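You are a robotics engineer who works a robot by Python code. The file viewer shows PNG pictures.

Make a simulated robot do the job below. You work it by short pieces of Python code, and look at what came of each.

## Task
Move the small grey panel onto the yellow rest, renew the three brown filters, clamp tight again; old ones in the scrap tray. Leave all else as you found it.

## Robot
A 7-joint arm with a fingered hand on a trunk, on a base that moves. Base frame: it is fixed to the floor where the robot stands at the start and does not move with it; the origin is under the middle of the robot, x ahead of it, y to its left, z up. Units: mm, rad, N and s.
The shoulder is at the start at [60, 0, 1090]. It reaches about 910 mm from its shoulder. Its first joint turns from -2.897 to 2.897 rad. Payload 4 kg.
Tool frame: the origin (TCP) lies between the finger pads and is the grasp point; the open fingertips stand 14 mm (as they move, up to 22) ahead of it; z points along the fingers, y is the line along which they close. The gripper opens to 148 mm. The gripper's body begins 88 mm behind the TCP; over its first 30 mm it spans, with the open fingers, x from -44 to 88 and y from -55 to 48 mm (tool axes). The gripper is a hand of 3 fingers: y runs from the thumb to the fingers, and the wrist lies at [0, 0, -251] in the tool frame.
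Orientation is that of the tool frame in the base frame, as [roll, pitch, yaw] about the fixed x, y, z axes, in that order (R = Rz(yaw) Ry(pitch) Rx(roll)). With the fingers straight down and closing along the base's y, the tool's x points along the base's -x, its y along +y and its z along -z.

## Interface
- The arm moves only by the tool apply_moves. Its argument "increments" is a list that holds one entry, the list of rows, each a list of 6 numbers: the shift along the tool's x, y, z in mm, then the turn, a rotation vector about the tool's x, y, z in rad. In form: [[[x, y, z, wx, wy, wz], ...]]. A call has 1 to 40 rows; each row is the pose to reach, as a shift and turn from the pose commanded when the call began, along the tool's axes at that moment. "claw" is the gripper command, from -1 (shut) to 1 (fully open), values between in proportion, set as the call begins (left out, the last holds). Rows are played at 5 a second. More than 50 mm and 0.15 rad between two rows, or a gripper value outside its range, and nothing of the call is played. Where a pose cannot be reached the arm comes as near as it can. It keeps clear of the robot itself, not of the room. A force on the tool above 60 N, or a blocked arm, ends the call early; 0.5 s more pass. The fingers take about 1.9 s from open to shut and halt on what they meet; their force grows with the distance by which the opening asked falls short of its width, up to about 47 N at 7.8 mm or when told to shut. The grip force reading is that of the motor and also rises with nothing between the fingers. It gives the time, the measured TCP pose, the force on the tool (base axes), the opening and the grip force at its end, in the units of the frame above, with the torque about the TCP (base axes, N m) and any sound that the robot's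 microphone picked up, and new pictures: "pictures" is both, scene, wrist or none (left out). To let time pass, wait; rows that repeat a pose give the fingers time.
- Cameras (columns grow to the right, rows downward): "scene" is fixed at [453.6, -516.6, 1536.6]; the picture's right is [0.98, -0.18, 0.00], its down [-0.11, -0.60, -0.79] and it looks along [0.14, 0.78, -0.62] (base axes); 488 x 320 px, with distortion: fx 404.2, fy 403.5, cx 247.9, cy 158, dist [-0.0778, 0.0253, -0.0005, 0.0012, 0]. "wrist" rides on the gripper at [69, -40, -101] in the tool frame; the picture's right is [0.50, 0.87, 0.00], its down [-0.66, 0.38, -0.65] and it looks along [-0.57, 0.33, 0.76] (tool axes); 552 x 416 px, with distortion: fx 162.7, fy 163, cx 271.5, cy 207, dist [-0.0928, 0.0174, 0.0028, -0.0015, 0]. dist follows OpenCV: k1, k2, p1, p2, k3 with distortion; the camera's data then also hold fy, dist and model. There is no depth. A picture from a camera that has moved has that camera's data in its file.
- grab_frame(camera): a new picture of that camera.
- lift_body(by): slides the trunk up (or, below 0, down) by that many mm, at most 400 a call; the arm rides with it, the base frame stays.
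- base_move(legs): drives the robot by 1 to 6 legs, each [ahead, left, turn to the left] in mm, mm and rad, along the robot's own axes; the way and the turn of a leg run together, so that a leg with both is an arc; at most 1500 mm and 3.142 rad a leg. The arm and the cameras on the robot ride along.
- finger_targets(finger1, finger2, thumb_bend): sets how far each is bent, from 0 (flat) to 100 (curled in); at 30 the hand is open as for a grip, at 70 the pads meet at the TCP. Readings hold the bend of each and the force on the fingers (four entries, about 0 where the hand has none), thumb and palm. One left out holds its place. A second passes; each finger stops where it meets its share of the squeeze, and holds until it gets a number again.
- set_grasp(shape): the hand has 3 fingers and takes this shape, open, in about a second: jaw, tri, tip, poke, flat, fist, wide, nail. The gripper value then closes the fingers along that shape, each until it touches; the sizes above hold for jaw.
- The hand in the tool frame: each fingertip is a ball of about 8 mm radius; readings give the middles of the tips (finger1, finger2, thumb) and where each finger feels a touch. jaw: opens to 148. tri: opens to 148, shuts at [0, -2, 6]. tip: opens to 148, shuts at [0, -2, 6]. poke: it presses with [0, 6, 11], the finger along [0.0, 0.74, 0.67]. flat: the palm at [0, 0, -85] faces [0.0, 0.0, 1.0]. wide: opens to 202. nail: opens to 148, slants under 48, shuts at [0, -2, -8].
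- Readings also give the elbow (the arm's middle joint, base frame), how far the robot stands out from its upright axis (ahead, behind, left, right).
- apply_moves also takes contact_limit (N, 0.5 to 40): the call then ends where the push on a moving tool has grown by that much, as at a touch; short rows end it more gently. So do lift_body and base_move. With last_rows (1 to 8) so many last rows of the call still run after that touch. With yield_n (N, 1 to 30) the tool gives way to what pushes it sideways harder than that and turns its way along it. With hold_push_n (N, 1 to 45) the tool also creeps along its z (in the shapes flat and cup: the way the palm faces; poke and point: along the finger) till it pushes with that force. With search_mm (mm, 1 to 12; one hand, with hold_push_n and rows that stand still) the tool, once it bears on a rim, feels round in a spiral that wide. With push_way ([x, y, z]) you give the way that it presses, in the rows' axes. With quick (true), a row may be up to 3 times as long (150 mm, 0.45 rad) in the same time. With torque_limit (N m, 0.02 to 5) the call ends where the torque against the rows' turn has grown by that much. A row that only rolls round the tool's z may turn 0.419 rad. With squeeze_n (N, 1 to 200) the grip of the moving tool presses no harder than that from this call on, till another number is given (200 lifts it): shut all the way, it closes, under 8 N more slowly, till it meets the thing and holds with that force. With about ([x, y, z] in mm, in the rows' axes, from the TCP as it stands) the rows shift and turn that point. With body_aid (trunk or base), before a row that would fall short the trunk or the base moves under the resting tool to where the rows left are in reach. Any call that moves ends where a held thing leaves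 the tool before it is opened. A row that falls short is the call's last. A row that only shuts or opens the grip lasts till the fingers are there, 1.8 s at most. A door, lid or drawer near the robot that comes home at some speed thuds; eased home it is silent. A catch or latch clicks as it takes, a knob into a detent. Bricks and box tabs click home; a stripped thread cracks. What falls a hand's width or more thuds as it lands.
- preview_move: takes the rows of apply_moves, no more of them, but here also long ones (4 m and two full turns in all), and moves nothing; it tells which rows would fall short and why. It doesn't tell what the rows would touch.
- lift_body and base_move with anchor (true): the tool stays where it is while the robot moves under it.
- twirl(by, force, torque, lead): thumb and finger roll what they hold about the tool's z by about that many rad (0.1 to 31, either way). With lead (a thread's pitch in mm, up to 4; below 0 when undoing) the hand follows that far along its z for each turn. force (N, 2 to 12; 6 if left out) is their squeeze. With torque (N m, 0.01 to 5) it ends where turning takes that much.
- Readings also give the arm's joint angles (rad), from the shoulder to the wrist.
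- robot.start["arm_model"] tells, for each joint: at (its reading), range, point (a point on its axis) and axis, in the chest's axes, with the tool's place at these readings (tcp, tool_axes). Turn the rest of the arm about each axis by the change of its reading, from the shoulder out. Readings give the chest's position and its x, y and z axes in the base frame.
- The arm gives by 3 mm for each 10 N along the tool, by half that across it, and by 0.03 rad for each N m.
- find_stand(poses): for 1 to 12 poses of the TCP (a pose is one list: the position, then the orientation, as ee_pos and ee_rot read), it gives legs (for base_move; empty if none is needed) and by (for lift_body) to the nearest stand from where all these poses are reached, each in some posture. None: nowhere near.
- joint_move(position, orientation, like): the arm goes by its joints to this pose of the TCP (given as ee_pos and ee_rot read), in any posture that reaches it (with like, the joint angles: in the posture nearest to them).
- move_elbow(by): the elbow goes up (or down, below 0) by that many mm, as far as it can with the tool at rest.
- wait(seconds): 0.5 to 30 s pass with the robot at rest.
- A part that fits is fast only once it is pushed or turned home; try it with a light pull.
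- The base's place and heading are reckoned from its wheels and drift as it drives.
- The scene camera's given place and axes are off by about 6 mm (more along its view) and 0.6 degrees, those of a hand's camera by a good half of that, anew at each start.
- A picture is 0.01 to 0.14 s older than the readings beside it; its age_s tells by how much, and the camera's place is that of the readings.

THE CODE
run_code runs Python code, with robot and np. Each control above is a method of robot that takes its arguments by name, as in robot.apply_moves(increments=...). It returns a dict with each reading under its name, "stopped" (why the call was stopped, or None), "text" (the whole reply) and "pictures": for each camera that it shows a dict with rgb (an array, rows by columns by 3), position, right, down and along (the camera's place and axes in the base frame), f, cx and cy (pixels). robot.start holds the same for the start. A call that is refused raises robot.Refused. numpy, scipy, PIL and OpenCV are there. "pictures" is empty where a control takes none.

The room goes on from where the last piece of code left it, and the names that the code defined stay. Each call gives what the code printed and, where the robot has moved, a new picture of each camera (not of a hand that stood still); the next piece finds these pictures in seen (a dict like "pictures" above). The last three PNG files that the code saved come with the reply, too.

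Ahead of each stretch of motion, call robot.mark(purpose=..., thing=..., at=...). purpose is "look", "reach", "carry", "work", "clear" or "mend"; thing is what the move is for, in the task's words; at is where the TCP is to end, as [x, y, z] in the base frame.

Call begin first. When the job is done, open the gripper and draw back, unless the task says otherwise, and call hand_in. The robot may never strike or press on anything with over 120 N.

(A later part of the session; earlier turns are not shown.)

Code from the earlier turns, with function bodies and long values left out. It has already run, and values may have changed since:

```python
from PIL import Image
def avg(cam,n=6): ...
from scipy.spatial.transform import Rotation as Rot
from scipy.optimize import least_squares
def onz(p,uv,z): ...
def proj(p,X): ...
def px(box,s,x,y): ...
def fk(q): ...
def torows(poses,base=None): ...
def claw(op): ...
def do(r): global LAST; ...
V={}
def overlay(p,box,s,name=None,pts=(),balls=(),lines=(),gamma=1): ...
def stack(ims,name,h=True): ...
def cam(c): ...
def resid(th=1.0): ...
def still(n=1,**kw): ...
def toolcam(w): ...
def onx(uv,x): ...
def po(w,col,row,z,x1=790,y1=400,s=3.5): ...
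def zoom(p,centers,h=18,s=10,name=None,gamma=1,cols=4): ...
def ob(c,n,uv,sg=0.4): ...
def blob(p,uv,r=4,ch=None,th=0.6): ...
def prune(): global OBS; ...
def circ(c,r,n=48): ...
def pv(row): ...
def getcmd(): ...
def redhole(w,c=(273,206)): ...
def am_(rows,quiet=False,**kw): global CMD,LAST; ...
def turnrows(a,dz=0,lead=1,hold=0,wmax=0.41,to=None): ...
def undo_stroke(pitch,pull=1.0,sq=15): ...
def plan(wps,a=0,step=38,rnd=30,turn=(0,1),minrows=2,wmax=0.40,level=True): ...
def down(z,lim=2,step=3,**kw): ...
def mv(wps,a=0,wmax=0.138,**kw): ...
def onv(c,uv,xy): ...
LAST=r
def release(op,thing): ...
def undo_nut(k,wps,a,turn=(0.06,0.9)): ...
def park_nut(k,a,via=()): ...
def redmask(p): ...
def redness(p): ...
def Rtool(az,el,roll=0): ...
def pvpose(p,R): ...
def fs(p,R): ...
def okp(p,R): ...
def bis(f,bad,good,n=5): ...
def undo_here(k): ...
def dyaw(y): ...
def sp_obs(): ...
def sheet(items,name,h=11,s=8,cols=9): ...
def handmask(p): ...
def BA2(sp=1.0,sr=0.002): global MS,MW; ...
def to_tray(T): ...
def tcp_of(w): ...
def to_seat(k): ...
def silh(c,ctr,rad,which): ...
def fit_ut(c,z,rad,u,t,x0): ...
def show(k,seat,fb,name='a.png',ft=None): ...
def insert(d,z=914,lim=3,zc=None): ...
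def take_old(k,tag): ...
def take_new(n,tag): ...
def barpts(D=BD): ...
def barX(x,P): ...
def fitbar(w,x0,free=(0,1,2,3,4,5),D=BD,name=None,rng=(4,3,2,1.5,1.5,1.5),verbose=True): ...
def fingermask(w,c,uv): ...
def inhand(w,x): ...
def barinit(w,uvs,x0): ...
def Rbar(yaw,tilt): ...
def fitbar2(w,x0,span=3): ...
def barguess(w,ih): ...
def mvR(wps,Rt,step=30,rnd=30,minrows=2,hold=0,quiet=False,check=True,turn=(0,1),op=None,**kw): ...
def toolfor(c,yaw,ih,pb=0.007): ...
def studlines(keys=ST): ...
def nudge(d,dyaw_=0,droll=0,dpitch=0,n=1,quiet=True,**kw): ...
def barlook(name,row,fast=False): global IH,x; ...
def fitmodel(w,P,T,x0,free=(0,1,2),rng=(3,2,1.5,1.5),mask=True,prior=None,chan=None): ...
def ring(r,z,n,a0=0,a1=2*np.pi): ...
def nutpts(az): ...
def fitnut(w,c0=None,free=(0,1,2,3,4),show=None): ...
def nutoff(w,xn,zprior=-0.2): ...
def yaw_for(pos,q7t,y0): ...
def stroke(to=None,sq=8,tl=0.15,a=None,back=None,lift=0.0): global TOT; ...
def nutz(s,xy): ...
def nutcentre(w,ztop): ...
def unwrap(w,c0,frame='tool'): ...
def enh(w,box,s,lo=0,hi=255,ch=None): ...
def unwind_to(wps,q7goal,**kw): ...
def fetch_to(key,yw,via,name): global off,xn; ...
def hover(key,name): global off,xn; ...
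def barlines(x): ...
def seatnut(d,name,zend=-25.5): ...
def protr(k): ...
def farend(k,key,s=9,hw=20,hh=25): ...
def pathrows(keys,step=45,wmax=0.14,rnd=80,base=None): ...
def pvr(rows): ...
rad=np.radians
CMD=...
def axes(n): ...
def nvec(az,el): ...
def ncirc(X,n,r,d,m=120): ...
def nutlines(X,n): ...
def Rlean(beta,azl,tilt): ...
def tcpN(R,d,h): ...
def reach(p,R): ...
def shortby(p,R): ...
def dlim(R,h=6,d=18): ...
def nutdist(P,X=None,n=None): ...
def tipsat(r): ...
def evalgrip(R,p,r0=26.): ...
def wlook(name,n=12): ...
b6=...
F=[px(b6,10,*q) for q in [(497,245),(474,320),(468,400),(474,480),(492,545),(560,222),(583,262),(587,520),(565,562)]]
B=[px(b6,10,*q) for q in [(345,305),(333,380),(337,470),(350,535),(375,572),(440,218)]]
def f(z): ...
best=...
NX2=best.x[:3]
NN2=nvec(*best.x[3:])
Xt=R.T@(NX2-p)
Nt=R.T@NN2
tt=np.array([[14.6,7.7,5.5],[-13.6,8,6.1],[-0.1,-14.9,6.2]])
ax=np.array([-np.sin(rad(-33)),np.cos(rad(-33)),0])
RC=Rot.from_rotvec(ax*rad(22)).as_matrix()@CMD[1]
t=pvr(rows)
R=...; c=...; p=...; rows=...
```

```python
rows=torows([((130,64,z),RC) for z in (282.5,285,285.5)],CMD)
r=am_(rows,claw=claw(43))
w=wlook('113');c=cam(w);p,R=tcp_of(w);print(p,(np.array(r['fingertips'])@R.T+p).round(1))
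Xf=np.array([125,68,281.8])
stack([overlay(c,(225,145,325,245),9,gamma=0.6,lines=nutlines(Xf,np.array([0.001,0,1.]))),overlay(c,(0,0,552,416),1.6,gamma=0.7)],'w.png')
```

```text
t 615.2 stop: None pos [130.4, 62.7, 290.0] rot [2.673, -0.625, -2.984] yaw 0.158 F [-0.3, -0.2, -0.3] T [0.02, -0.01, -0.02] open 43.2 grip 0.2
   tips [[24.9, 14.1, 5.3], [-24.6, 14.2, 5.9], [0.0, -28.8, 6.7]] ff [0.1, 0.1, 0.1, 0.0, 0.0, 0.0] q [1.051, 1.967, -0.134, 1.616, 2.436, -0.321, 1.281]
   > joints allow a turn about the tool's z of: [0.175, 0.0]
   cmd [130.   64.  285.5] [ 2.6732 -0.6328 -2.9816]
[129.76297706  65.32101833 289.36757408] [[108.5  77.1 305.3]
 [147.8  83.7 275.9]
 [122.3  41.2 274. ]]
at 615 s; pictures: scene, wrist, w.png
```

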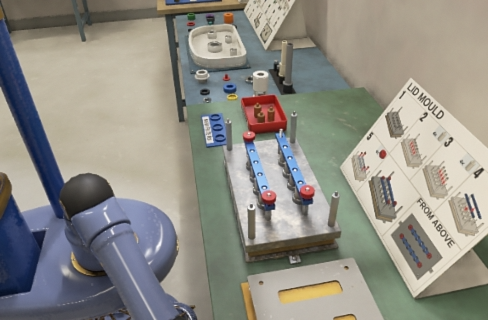

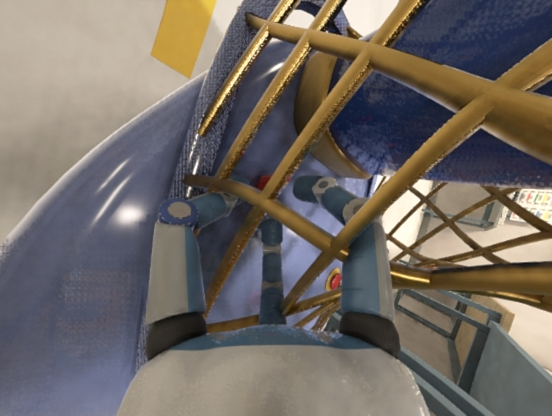

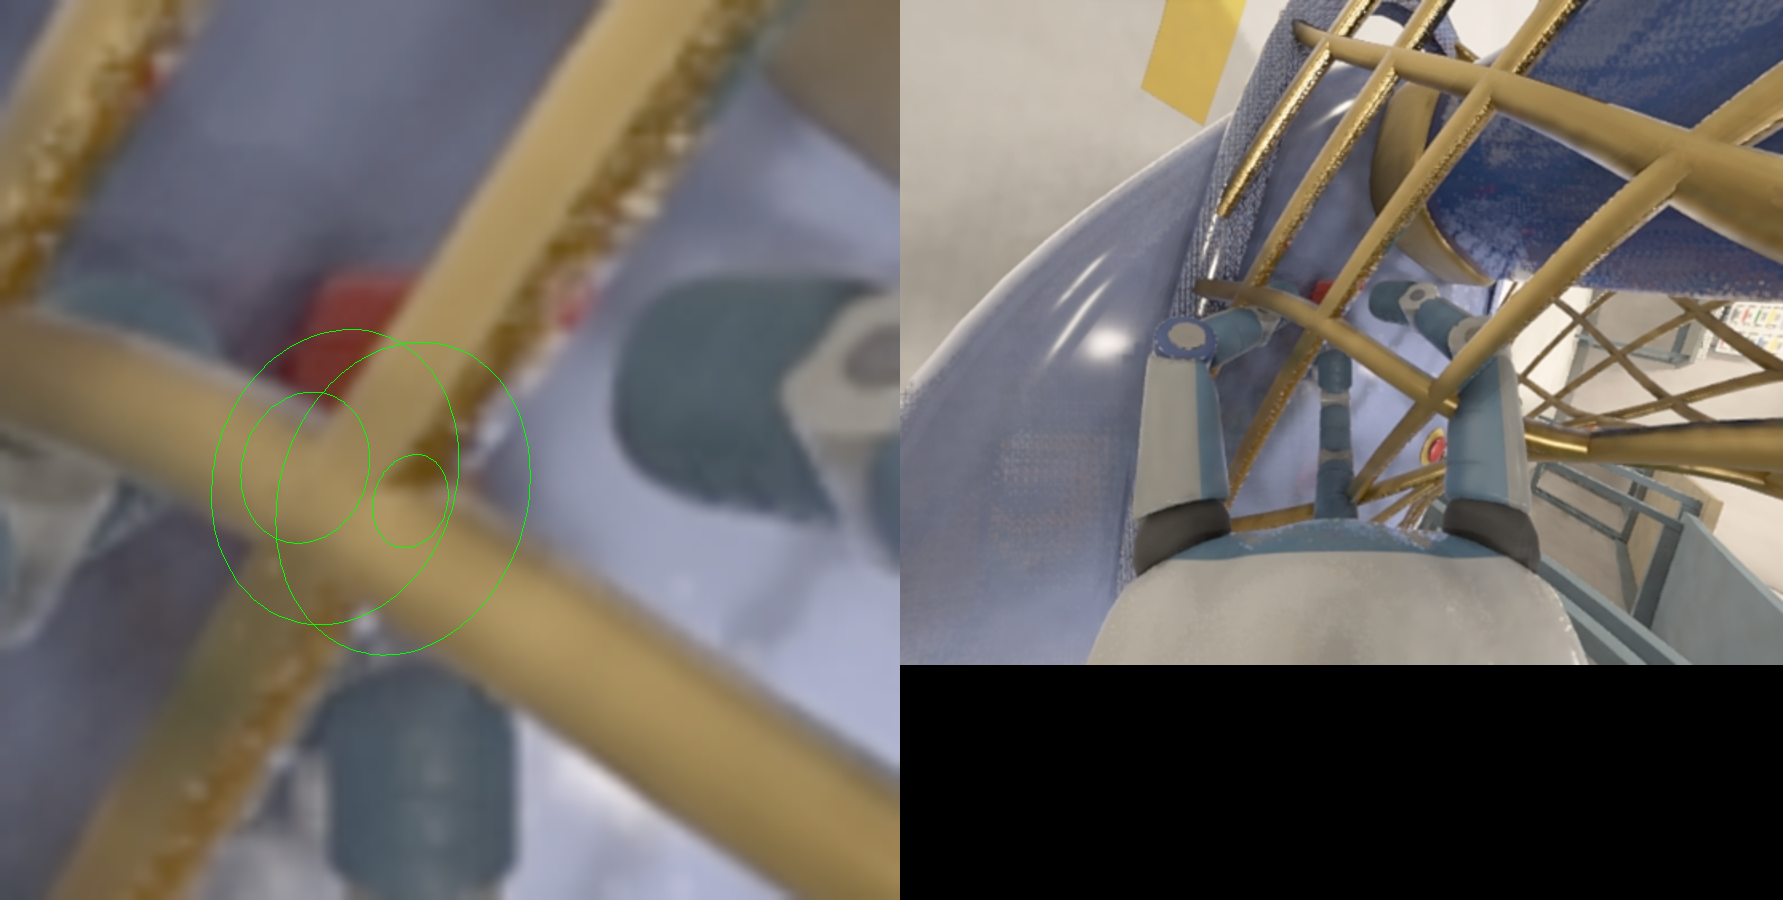

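```python
RU=Rlean(150,-30,0)
rows=pathrows([((131,63,303),RC),((122,68,312),RU)],step=12,rnd=8);t=pvr(rows);print(len(rows),t)
if t.startswith('every row'):
    r=am_(rows)
    w=wlook('114');c=cam(w);p,R=tcp_of(w);print(p,(np.array(r['fingertips'])@R.T+p).round(1))
    b7=(230,135,320,225)
    stack([overlay(c,b7,10,gamma=0.6),overlay(c,(0,0,552,416),1.6,gamma=0.7)],'w.png')
```

```text
15 every row is in reach
fingertips at the last pose, as now bent (base frame): [[97.0, 82.0, 311.0], [147.0, 82.0, 310.0], [122.0, 39.0, 310.0]]
t 618.6 stop: stopped in row 11: the arm was blocked (forearm on something outside); the commanded pose is now the measured one pos [115.4, 65.0, 308.9] rot [2.768, -0.533, -3.04] yaw 0.102 F [1.0, -0.1, -0.2] T [-0.02, -0.03, 0.0] open 43.9 grip 0.1
   tips [[26.2, 15.2, 5.7], [-26.2, 14.2, 5.9], [0.0, -28.8, 6.7]] ff [0.0, 0.0, 0.0, 0.0, 0.0, 0.1] q [0.956, 1.925, -0.243, 1.808, 2.412, -0.002, 1.36]
   > joints allow a turn about the tool's z of: [2.094, -6.283]
   > the forearm leant on something, up to 27 N
   > stops so far: 1
   > stopped in row 11: the arm was blocked (forearm on something outside); the commanded pose is now the measured one
   cmd [115.77  65.51 308.77] [ 2.7674 -0.5326 -3.0389]
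[115.29434368  65.86581433 310.31511056] [[ 91.3  79.7 323.8]
 [136.   83.5 296.7]
 [109.3  40.8 295.9]]
at 619 s; pictures: scene, wrist, w.png
```

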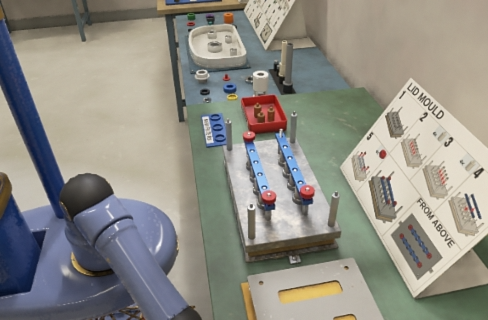

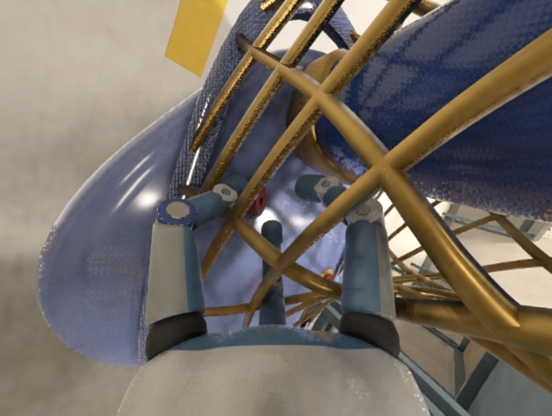

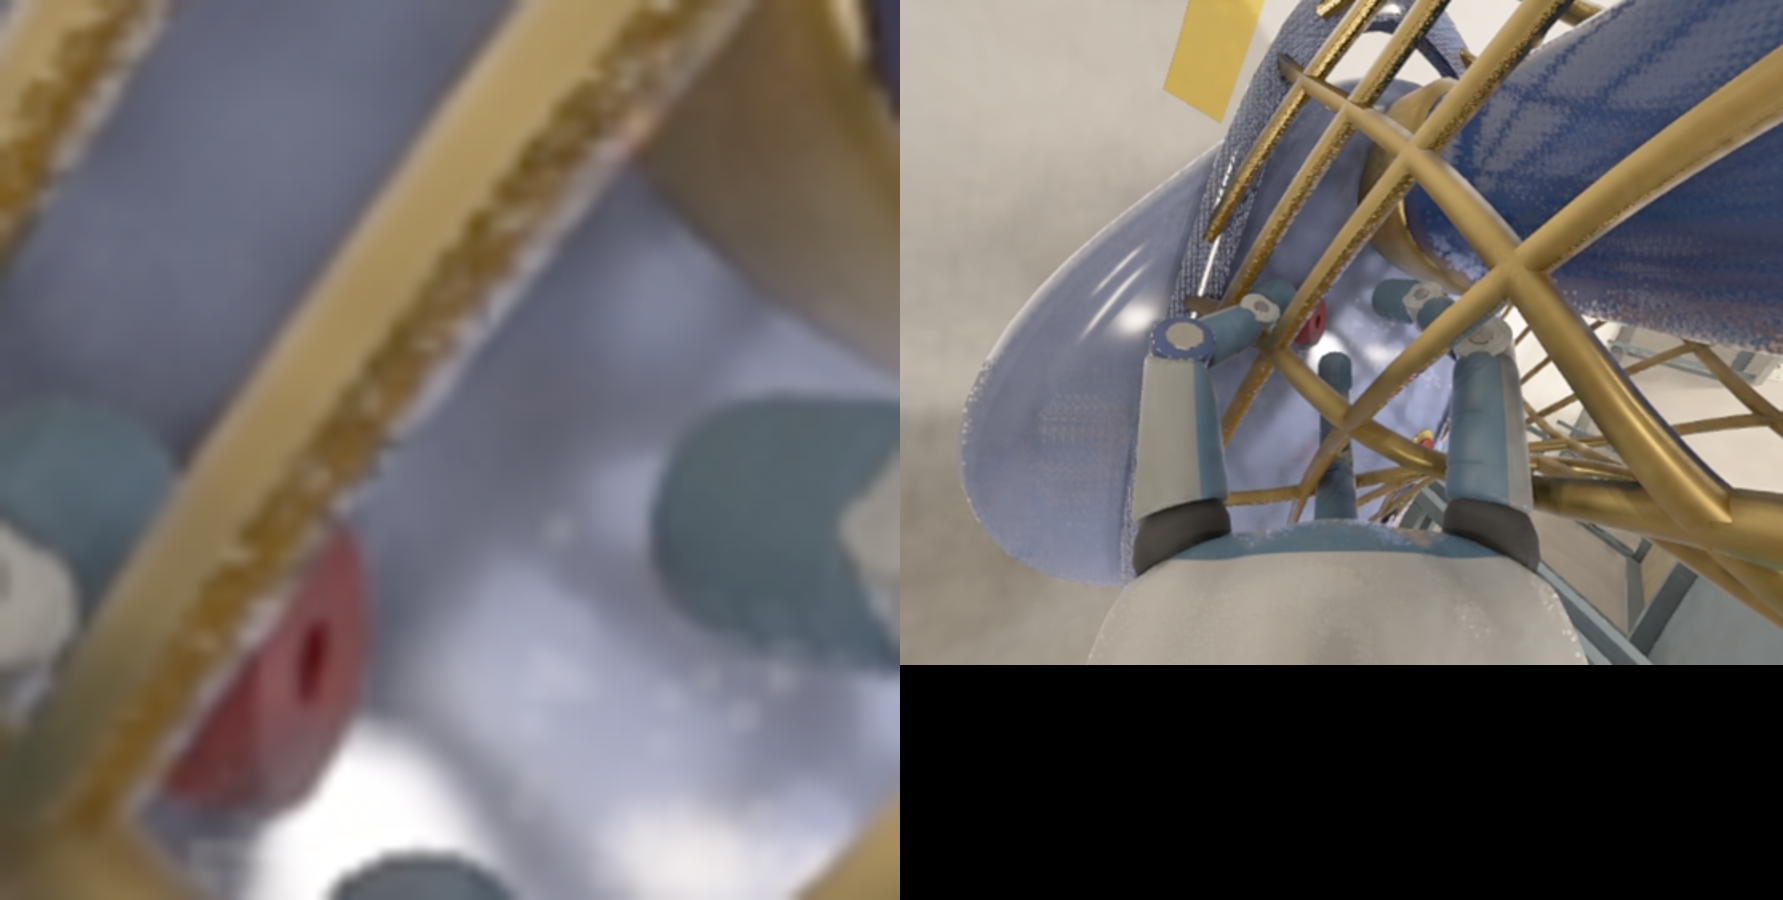

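```python
for k in ('104','105','106','108','110','111','112','113','114'):
    r_=V[k][0]['r'];ch=np.array(r_['chest position']);a,b,pts=fk(np.array(r_['joint angles']));pts=np.array(pts)+ch
    print(k,r_['joint angles'],'elbow',r_['elbow'],'wrist',pts[5].round(0),'chest z',ch[2],r_['stands out'])
s=avg('scene',6)
d=np.abs(s['rgb'].astype(float)-V['104'][1]['rgb']).sum(2)
stack([overlay(s,(60,100,420,320),2.5),Image.fromarray(np.clip(d*3,0,255).astype(np.uint8)).crop((60,100,420,320)).resize((900,550)).convert('RGB')],'s.png')
```

```text
104 [1.033, 1.346, -0.665, 1.967, 1.131, 0.621, -0.393] elbow [376.8, -133.1, 988.6] wrist [ 193. -205.  727.] chest z 940.0 [289.0, 329.0, 339.0, 430.0]
105 [1.29, 1.644, -0.501, 2.131, 2.131, 0.475, -1.504] elbow [302.0, -159.2, 880.9] wrist [118. -48. 636.] chest z 938.4 [261.0, 329.0, 339.0, 401.0]
106 [1.278, 1.885, -0.456, 1.977, 2.423, 0.525, -1.466] elbow [298.7, -137.4, 801.2] wrist [114.  -9. 567.] chest z 938.8 [261.0, 329.0, 339.0, 381.0]
108 [1.422, 1.976, -0.456, 1.791, 2.255, 0.48, -1.461] elbow [253.6, -130.1, 777.9] wrist [ 88.  -7. 524.] chest z 940.1 [261.0, 329.0, 339.0, 373.0]
110 [1.408, 1.859, -0.412, 1.852, 2.208, 0.412, -1.438] elbow [258.2, -145.3, 812.0] wrist [110. -34. 547.] chest z 940.5 [261.0, 329.0, 339.0, 387.0]
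111 [0.988, 1.939, -0.281, 1.953, 2.864, 0.417, 0.869] elbow [382.2, -91.4, 786.2] wrist [203.  17. 537.] chest z 940.3 [296.0, 329.0, 339.0, 338.0]
112 [1.035, 1.99, -0.145, 1.583, 2.519, -0.321, 1.211] elbow [369.2, -91.5, 769.3] wrist [276. -28. 465.] chest z 940.4 [281.0, 329.0, 339.0, 332.0]
113 [1.051, 1.967, -0.134, 1.616, 2.436, -0.321, 1.281] elbow [366.0, -96.2, 775.8] wrist [277. -27. 471.] chest z 939.7 [279.0, 329.0, 339.0, 337.0]
114 [0.956, 1.925, -0.243, 1.808, 2.412, -0.002, 1.36] elbow [387.8, -89.8, 788.9] wrist [243. -14. 510.] chest z 939.7 [307.0, 329.0, 339.0, 332.0]
at 619 s; pictures: s.png
```

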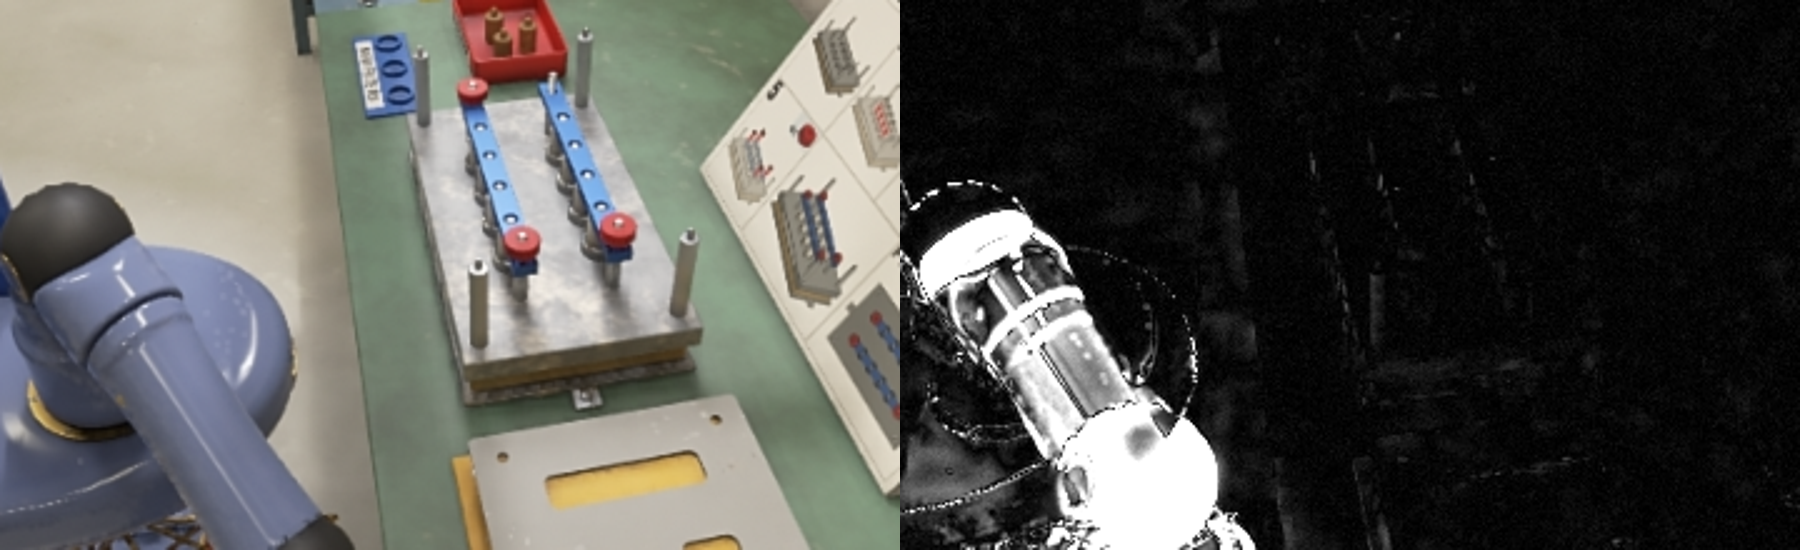

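```python
c=cam(V['114'][0]);p,R=tcp_of(V['114'][0])
F=[px(b7,10,*q) for q in [(345,530),(365,570),(369,630),(358,700),(330,765),(295,805),(258,760),(252,700),(262,650)]];bo=px(b7,10,313,663)
B=[px(b7,10,*q) for q in [(160,775),(190,800)]]
def lowest(X,n): return min(l[:,2].min() for l in nutlines(X,n))
def f(z):
    X=z[:3];n=nvec(z[3],z[4]);C=proj(c,ncirc(X,n,15.0,0,800));C2=proj(c,ncirc(X,n,15.2,12,800))
    return np.r_[[np.linalg.norm(C-q,axis=1).min() for q in np.array(F)],[0.5*np.linalg.norm(C2-q,axis=1).min() for q in np.array(B)],1.5*(proj(c,X)[0]-bo),0.3*(lowest(X,n)-263.8)]
for el0 in (10,30,50,70):
    for az0 in (100,140,180):
        s_=least_squares(f,np.r_[onz(c,bo,280),rad(az0),rad(el0)],x_scale=[1,1,1,.03,.03],diff_step=1e-3);print(s_.x[:3].round(1),np.degrees(s_.x[3:]).round(0),round(s_.cost,2),round(lowest(s_.x[:3],nvec(*s_.x[3:])),1))
        if (el0,az0)==(10,100) or s_.cost<best.cost: best=s_
NX3=best.x[:3];NN3=nvec(*best.x[3:])
c3=cam(V['113'][0])
stack([overlay(c,b7,10,gamma=0.6,lines=nutlines(NX3,NN3)),overlay(c3,(225,145,325,245),9,gamma=0.6,lines=nutlines(NX3,NN3))],'w.png')
```

```text
[117.2  73.5 278.8] [99. 11.] 1.48 261.8
[117.2  73.4 278.9] [99. 11.] 1.48 261.9
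[116.7  72.8 281.1] [111.  49.] 1.13 262.2
[117.2  73.4 279. ] [98. 11.] 1.48 262.0
[116.8  72.9 280.9] [111.  49.] 1.13 262.0
[116.8  72.8 281.1] [110.  49.] 1.13 262.2
[116.8  72.8 281.1] [110.  49.] 1.13 262.2
[116.8  72.8 281. ] [110.  49.] 1.13 262.1
[116.8  72.8 281.1] [110.  49.] 1.13 262.2
[116.7  72.8 281.1] [111.  49.] 1.13 262.2
[116.8  72.8 281.1] [110.  49.] 1.13 262.2
[116.8  72.9 281. ] [111.  49.] 1.13 262.1
at 619 s; pictures: w.png
```

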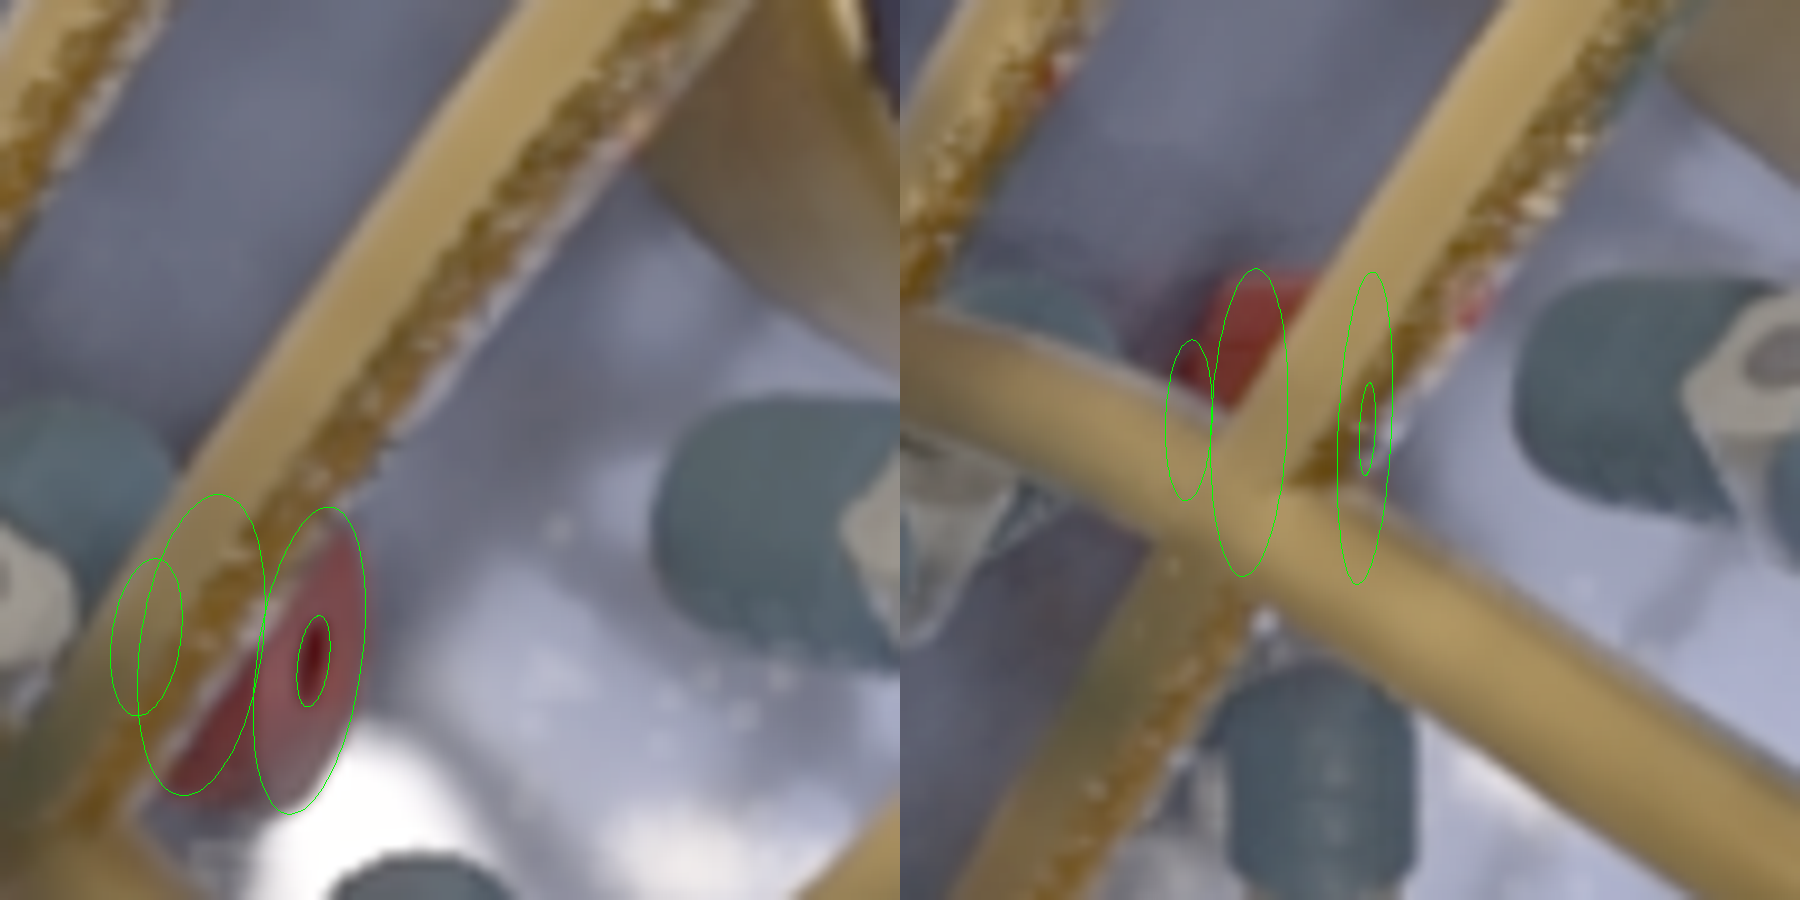

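```python
print((nutdist(np.array(LAST['fingertips'])@R.T+p,NX3,NN3)-8).round(1))
robot.mark(purpose='mend',thing='dropped clamp nut',at=[25.,65.,309.])
b0=np.array(LAST['robot x, y, heading']);ch0=np.array(LAST['chest position'])
r=do(robot.base_move(legs=[[-90,0,0]]));p_,R_,e=getcmd();CMD=(p_,R_)
print(b0,r['robot x, y, heading'],ch0,r['chest position'],r['stands out'],r['elbow'],CMD[0])
w=wlook('115');c=cam(w);p,R=tcp_of(w);DB=np.r_[(np.array(r['chest position'])-ch0)[:2],0];print(p,DB)
stack([overlay(c,b7,10,gamma=0.6,lines=nutlines(NX3+DB,NN3)),overlay(c,(0,0,552,416),1.6,gamma=0.7)],'w.png')
```

```text
[36.   8.  12.1]
t 619.7 stop: None pos [23.7, 66.1, 308.9] rot [2.767, -0.532, -3.041] yaw 0.101 F [0.1, 0.0, -0.4] T [0.02, 0.01, 0.0] open 43.9 grip 0.1
   tips [[26.2, 15.2, 5.7], [-26.2, 14.2, 5.9], [0.0, -28.8, 6.7]] ff [0.0, 0.0, 0.0, 0.1, 0.0, 0.0] q [0.956, 1.925, -0.243, 1.808, 2.412, -0.002, 1.36]
   > stops so far: 1
[161.5 164.2  -0. ] [75.3, 165.1, -0.007] [162.8 163.9 939.7] [72.3, 163.8, 939.3] [307.0, 323.0, 339.0, 332.0] [299.4, -92.2, 789.8] [ 24.22028506  65.72039868 308.62079744]
[ 24.56661551  66.27058989 308.73313979] [-90.5  -0.1   0. ]
at 620 s; pictures: scene, wrist, w.png
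```

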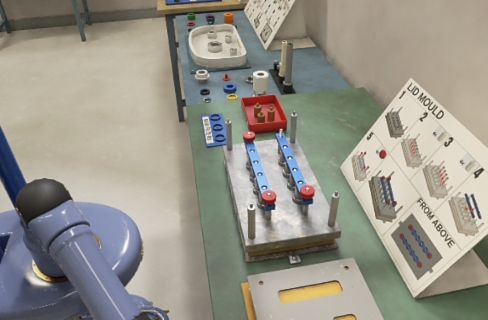

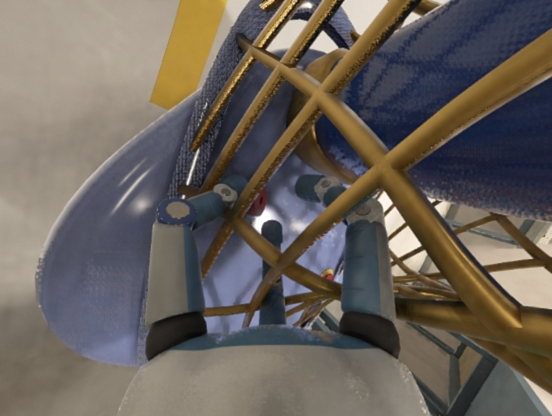

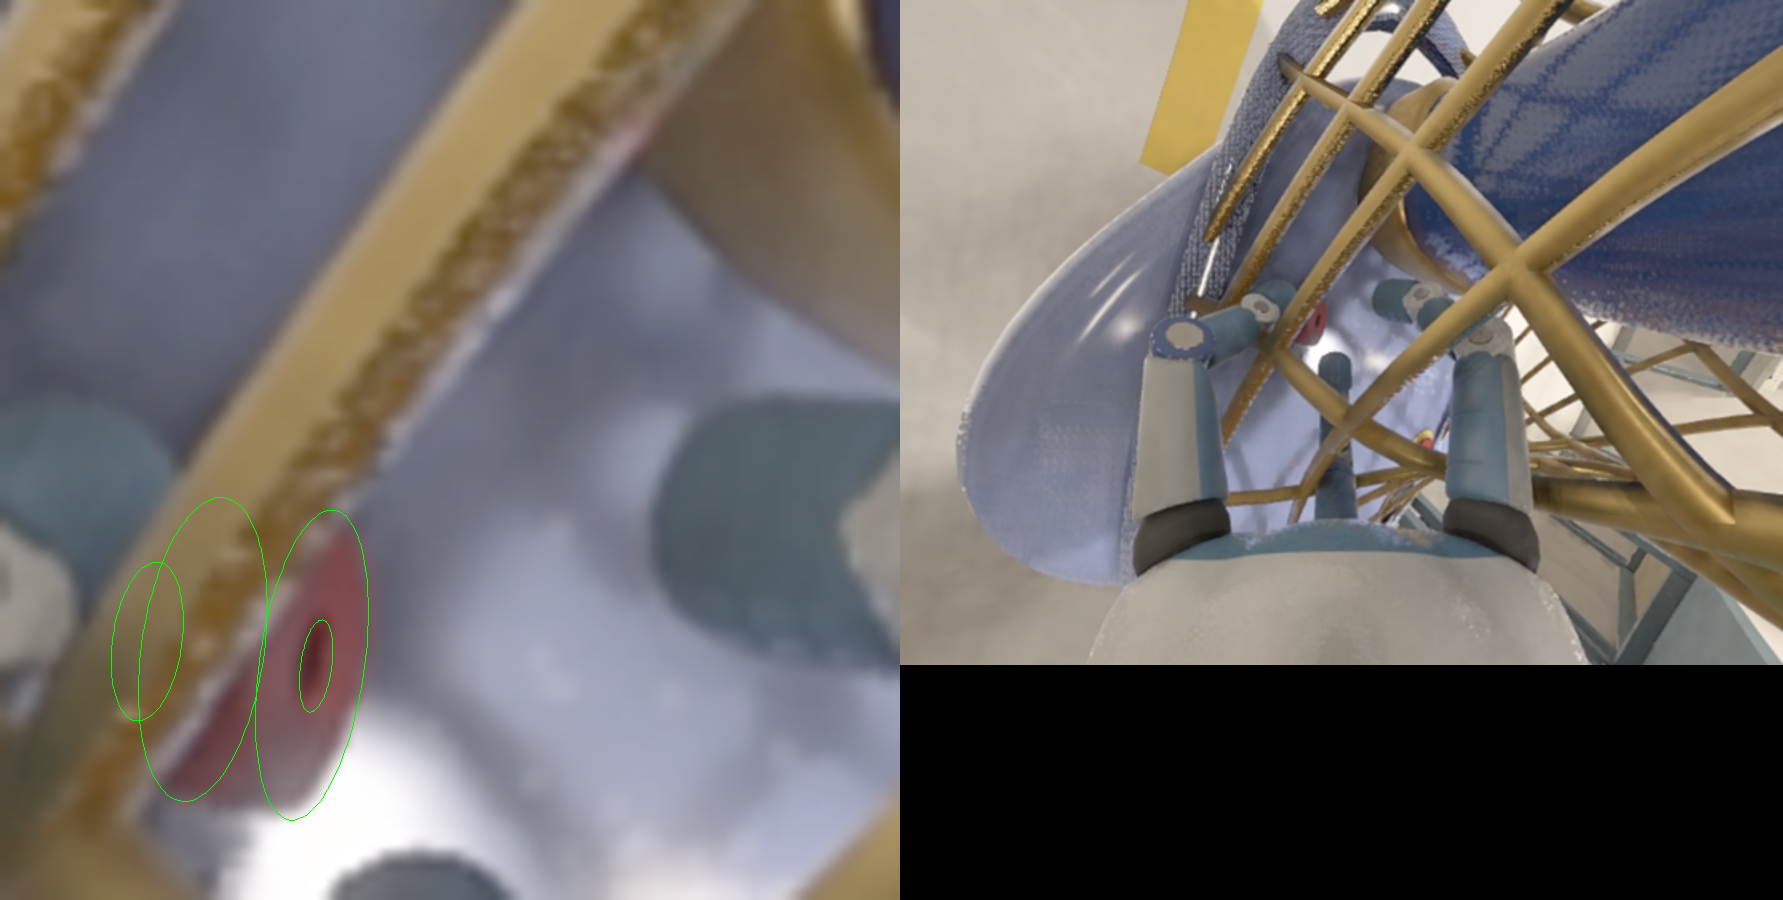

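```python
NX3=NX3+DB;NF=np.array([121.5,59.9,281.5])+DB
RU=Rlean(230,-70,0)
p0=CMD[0]
rows=pathrows([(np.r_[NF[:2],312],RU)],step=12);t=pvr(rows);print(len(rows),t)
print(pvr(rows+torows([(np.r_[NF[:2],z],RU) for z in (297,280)],CMD)))
# clearance of the tips from the tilted nut along the way
print(min((nutdist(tipsat(29.5)@(CMD[1]@Rot.from_rotvec(r_[3:]).as_matrix()).T+CMD[0]+CMD[1]@np.array(r_[:3])+[0,0,1],NX3,NN3)-8).min() for r_ in rows))
```

```text
13 every row is in reach
fingertips at the last pose, as now bent (base frame): [[12.0, 37.0, 307.0], [22.0, 88.0, 306.0], [60.0, 55.0, 306.0]]
every row is in reach
fingertips at the last pose, as now bent (base frame): [[12.0, 37.0, 275.0], [22.0, 88.0, 274.0], [60.0, 55.0, 274.0]]
8.477491584209407
at 620 s; pictures: scene, wrist
```

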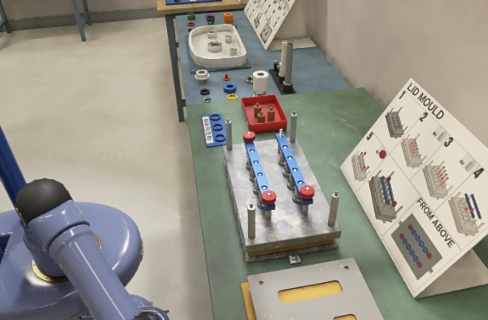

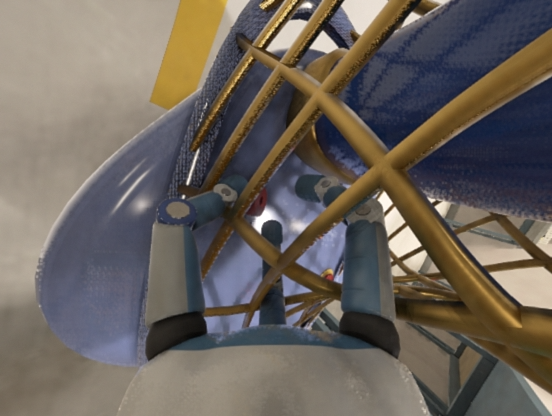

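```python
rows=pathrows([(np.r_[NF[:2],312],RU)],step=12)+torows([(np.r_[NF[:2],z],RU) for z in (307,301,298)],CMD)
r=am_(rows);print(r['elbow'],r['stands out'])
w=wlook('116');c=cam(w);p,R=tcp_of(w);print(p,(np.array(r['fingertips'])@R.T+p).round(1))
stack([overlay(c,(230,145,320,235),10,gamma=0.6,lines=nutlines(NX3,NN3)),overlay(c,(0,0,552,416),1.6,gamma=0.7)],'w.png')
```

```text
t 625.0 stop: None pos [31.0, 60.6, 297.7] rot [3.141, -0.002, -1.748] yaw 1.394 F [-0.8, -0.3, 0.5] T [-0.01, 0.01, -0.02] open 43.9 grip 0.0
   tips [[26.2, 15.2, 5.7], [-26.2, 14.2, 5.9], [0.3, -29.5, 6.0]] ff [0.0, 0.0, 0.0, 0.0, 0.1, 0.0] q [1.92, 1.848, -0.171, 2.002, -0.246, -0.73, 1.628]
   > joints allow a turn about the tool's z of: [1.222, -3.316]
   > stops so far: 1
   cmd [ 31.   59.8 298. ] [-3.1416  0.     -1.7453]
[16.7, -127.0, 815.4] [261.0, 323.0, 339.0, 372.0]
[ 29.96205571  61.36979209 298.03991977] [[ 10.4  38.2 292.4]
 [ 20.6  89.6 292.1]
 [ 58.9  55.9 292. ]]
at 625 s; pictures: scene, wrist, w.png
```

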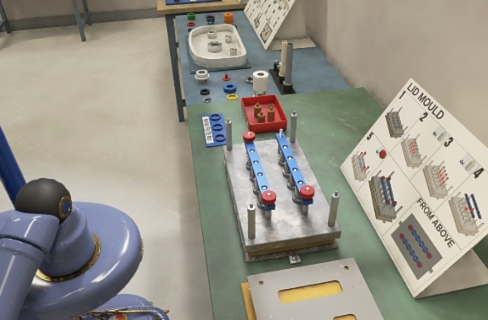

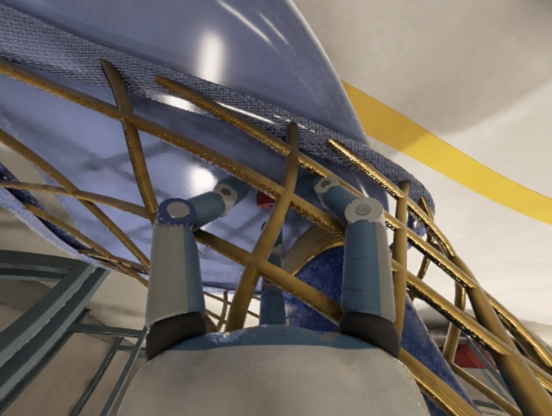

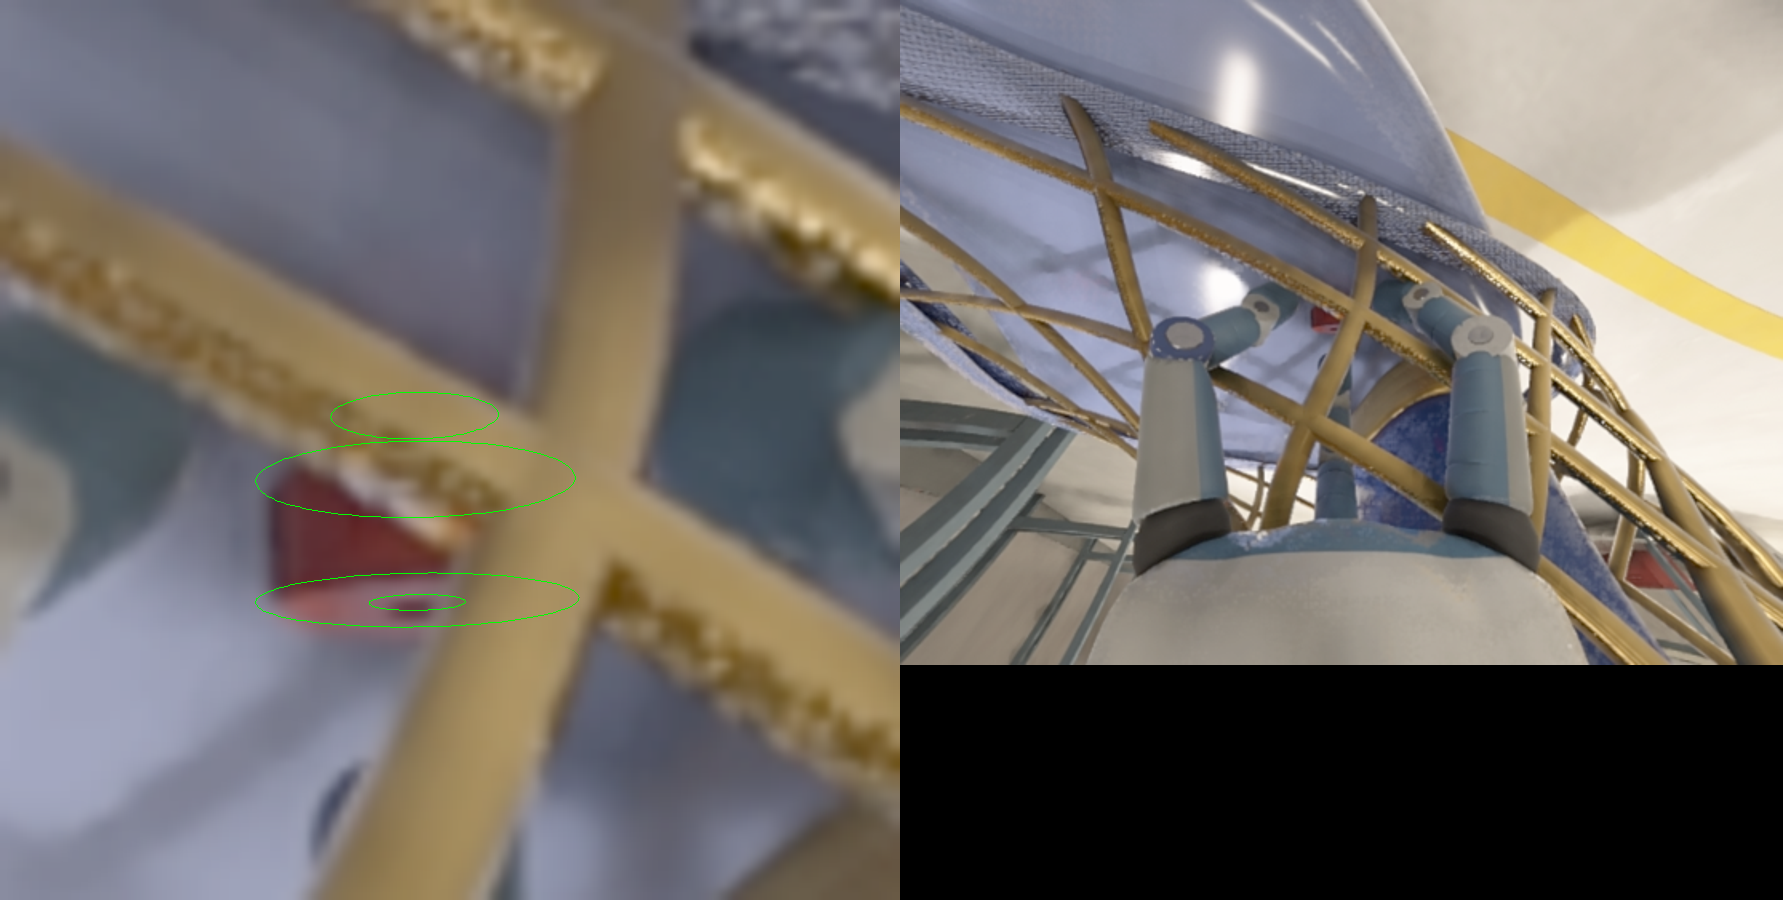

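```python
r=do(robot.finger_targets(finger2=71))
w=wlook('117');c=cam(w);p,R=tcp_of(w);print(p,(np.array(r['fingertips'])@R.T+p).round(1))
stack([overlay(c,(230,145,320,235),10,gamma=0.6),overlay(c,(230,145,320,235),10,gamma=0.6,lines=nutlines(NF,np.array([0.001,0,1])))],'w.png')
```

```text
t 626.3 stop: None pos [30.9, 60.4, 297.9] rot [3.141, -0.002, -1.748] yaw 1.394 F [-0.6, 0.6, -0.3] T [0.01, 0.0, 0.02] open 36.0 grip 0.0
   tips [[26.2, 15.2, 5.7], [-20.7, 11.0, 6.3], [0.3, -29.5, 6.0]] ff [0.1, 0.0, 0.0, 0.1, 0.0, 0.0] q [1.92, 1.848, -0.171, 2.004, -0.244, -0.73, 1.628]
   > mean force: [-0.02, 0.09, -0.02]
   > stops so far: 1
[ 29.80512059  61.12405105 298.22162039] [[ 10.2  38.  292.6]
 [ 22.6  83.4 291.9]
 [ 58.8  55.6 292.1]]
at 626 s; pictures: scene, wrist, w.png
```

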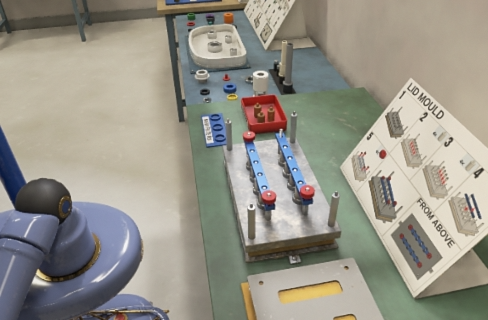

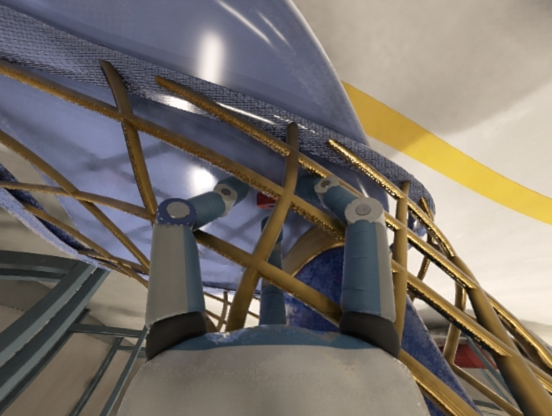

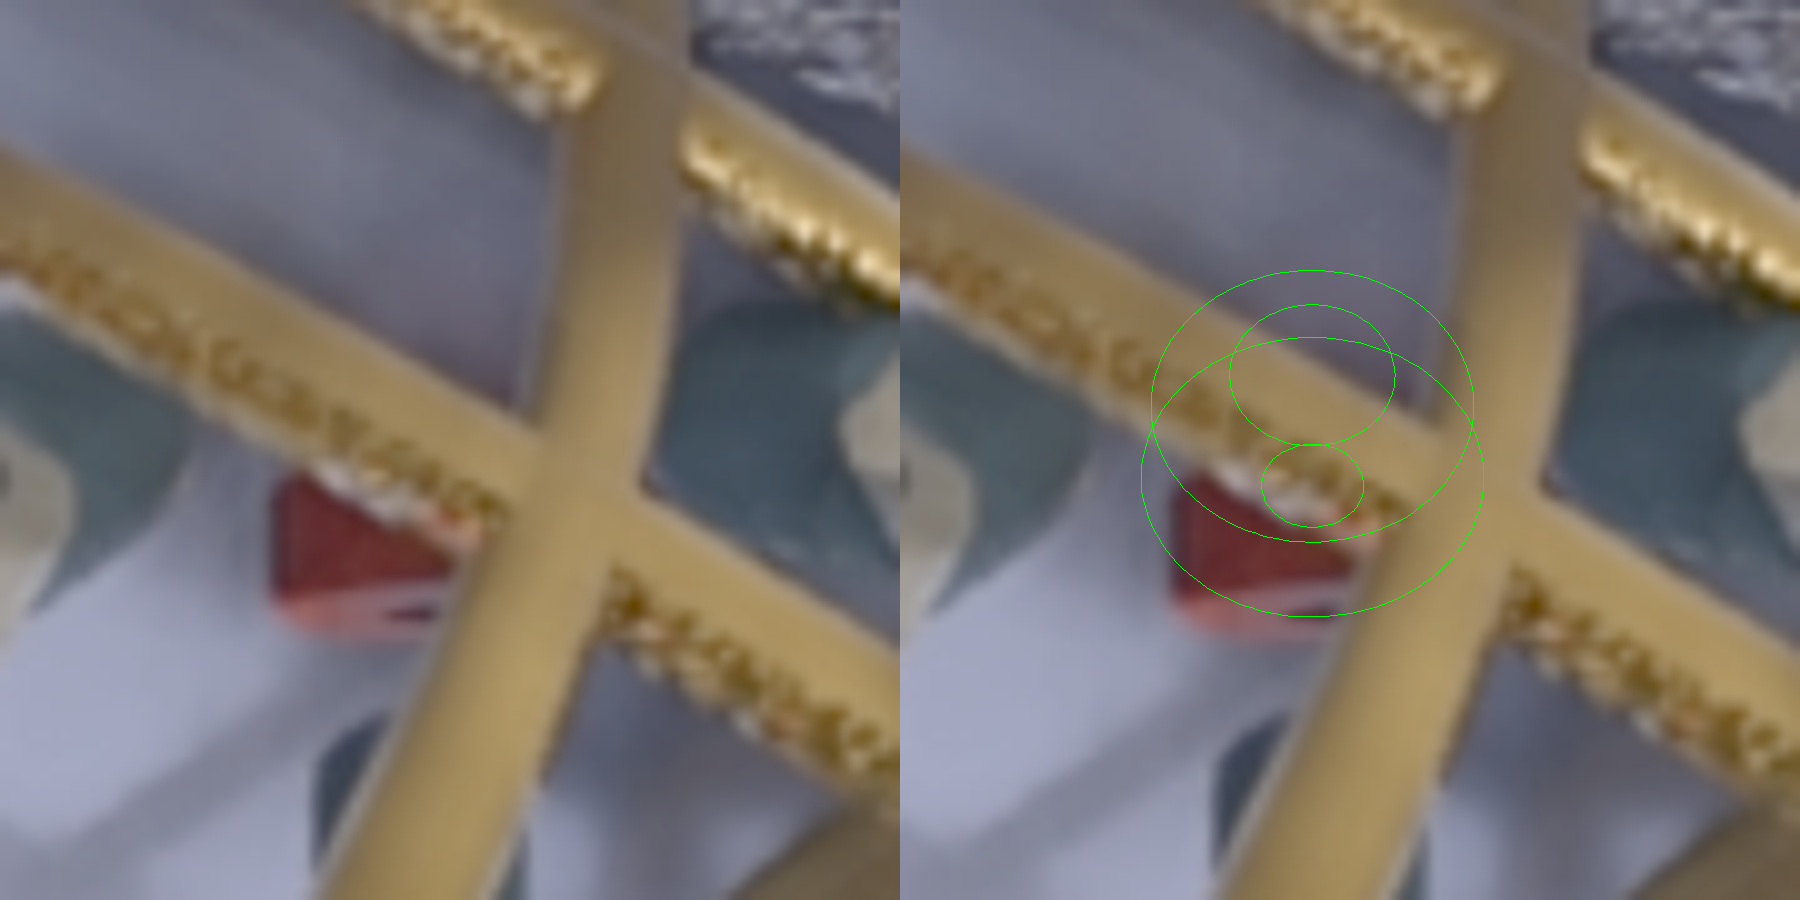

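```python
r=do(robot.wait(seconds=1.0));print(r['bend'])
w=wlook('118');c=cam(w);p,R=tcp_of(w);print(p,(np.array(r['fingertips'])@R.T+p).round(1))
stack([overlay(c,(230,145,320,235),10,gamma=0.6),overlay(c,(230,145,320,235),10,gamma=0.6,lines=nutlines(NF,np.array([0.001,0,1])))],'w.png')
```

```text
t 627.3 stop: None pos [30.9, 60.4, 297.9] rot [3.141, -0.002, -1.748] yaw 1.394 F [0.2, -0.2, -0.3] T [0.0, -0.06, 0.0] open 36.0 grip 0.0
   tips [[26.2, 15.2, 5.7], [-16.2, 9.7, 5.8], [0.3, -29.5, 6.0]] ff [0.0, 0.0, 0.0, 0.1, 0.0, 0.0] q [1.92, 1.848, -0.171, 2.004, -0.244, -0.73, 1.628]
   > mean force: [-0.17, 0.27, 0.2]
   > stops so far: 1
[59.0, 64.0, 58.0]
[ 29.91116683  61.12217208 298.21858092] [[ 10.3  38.  292.6]
 [ 23.2  78.8 292.4]
 [ 58.9  55.6 292.1]]
at 627 s; pictures: scene, wrist, w.png
```

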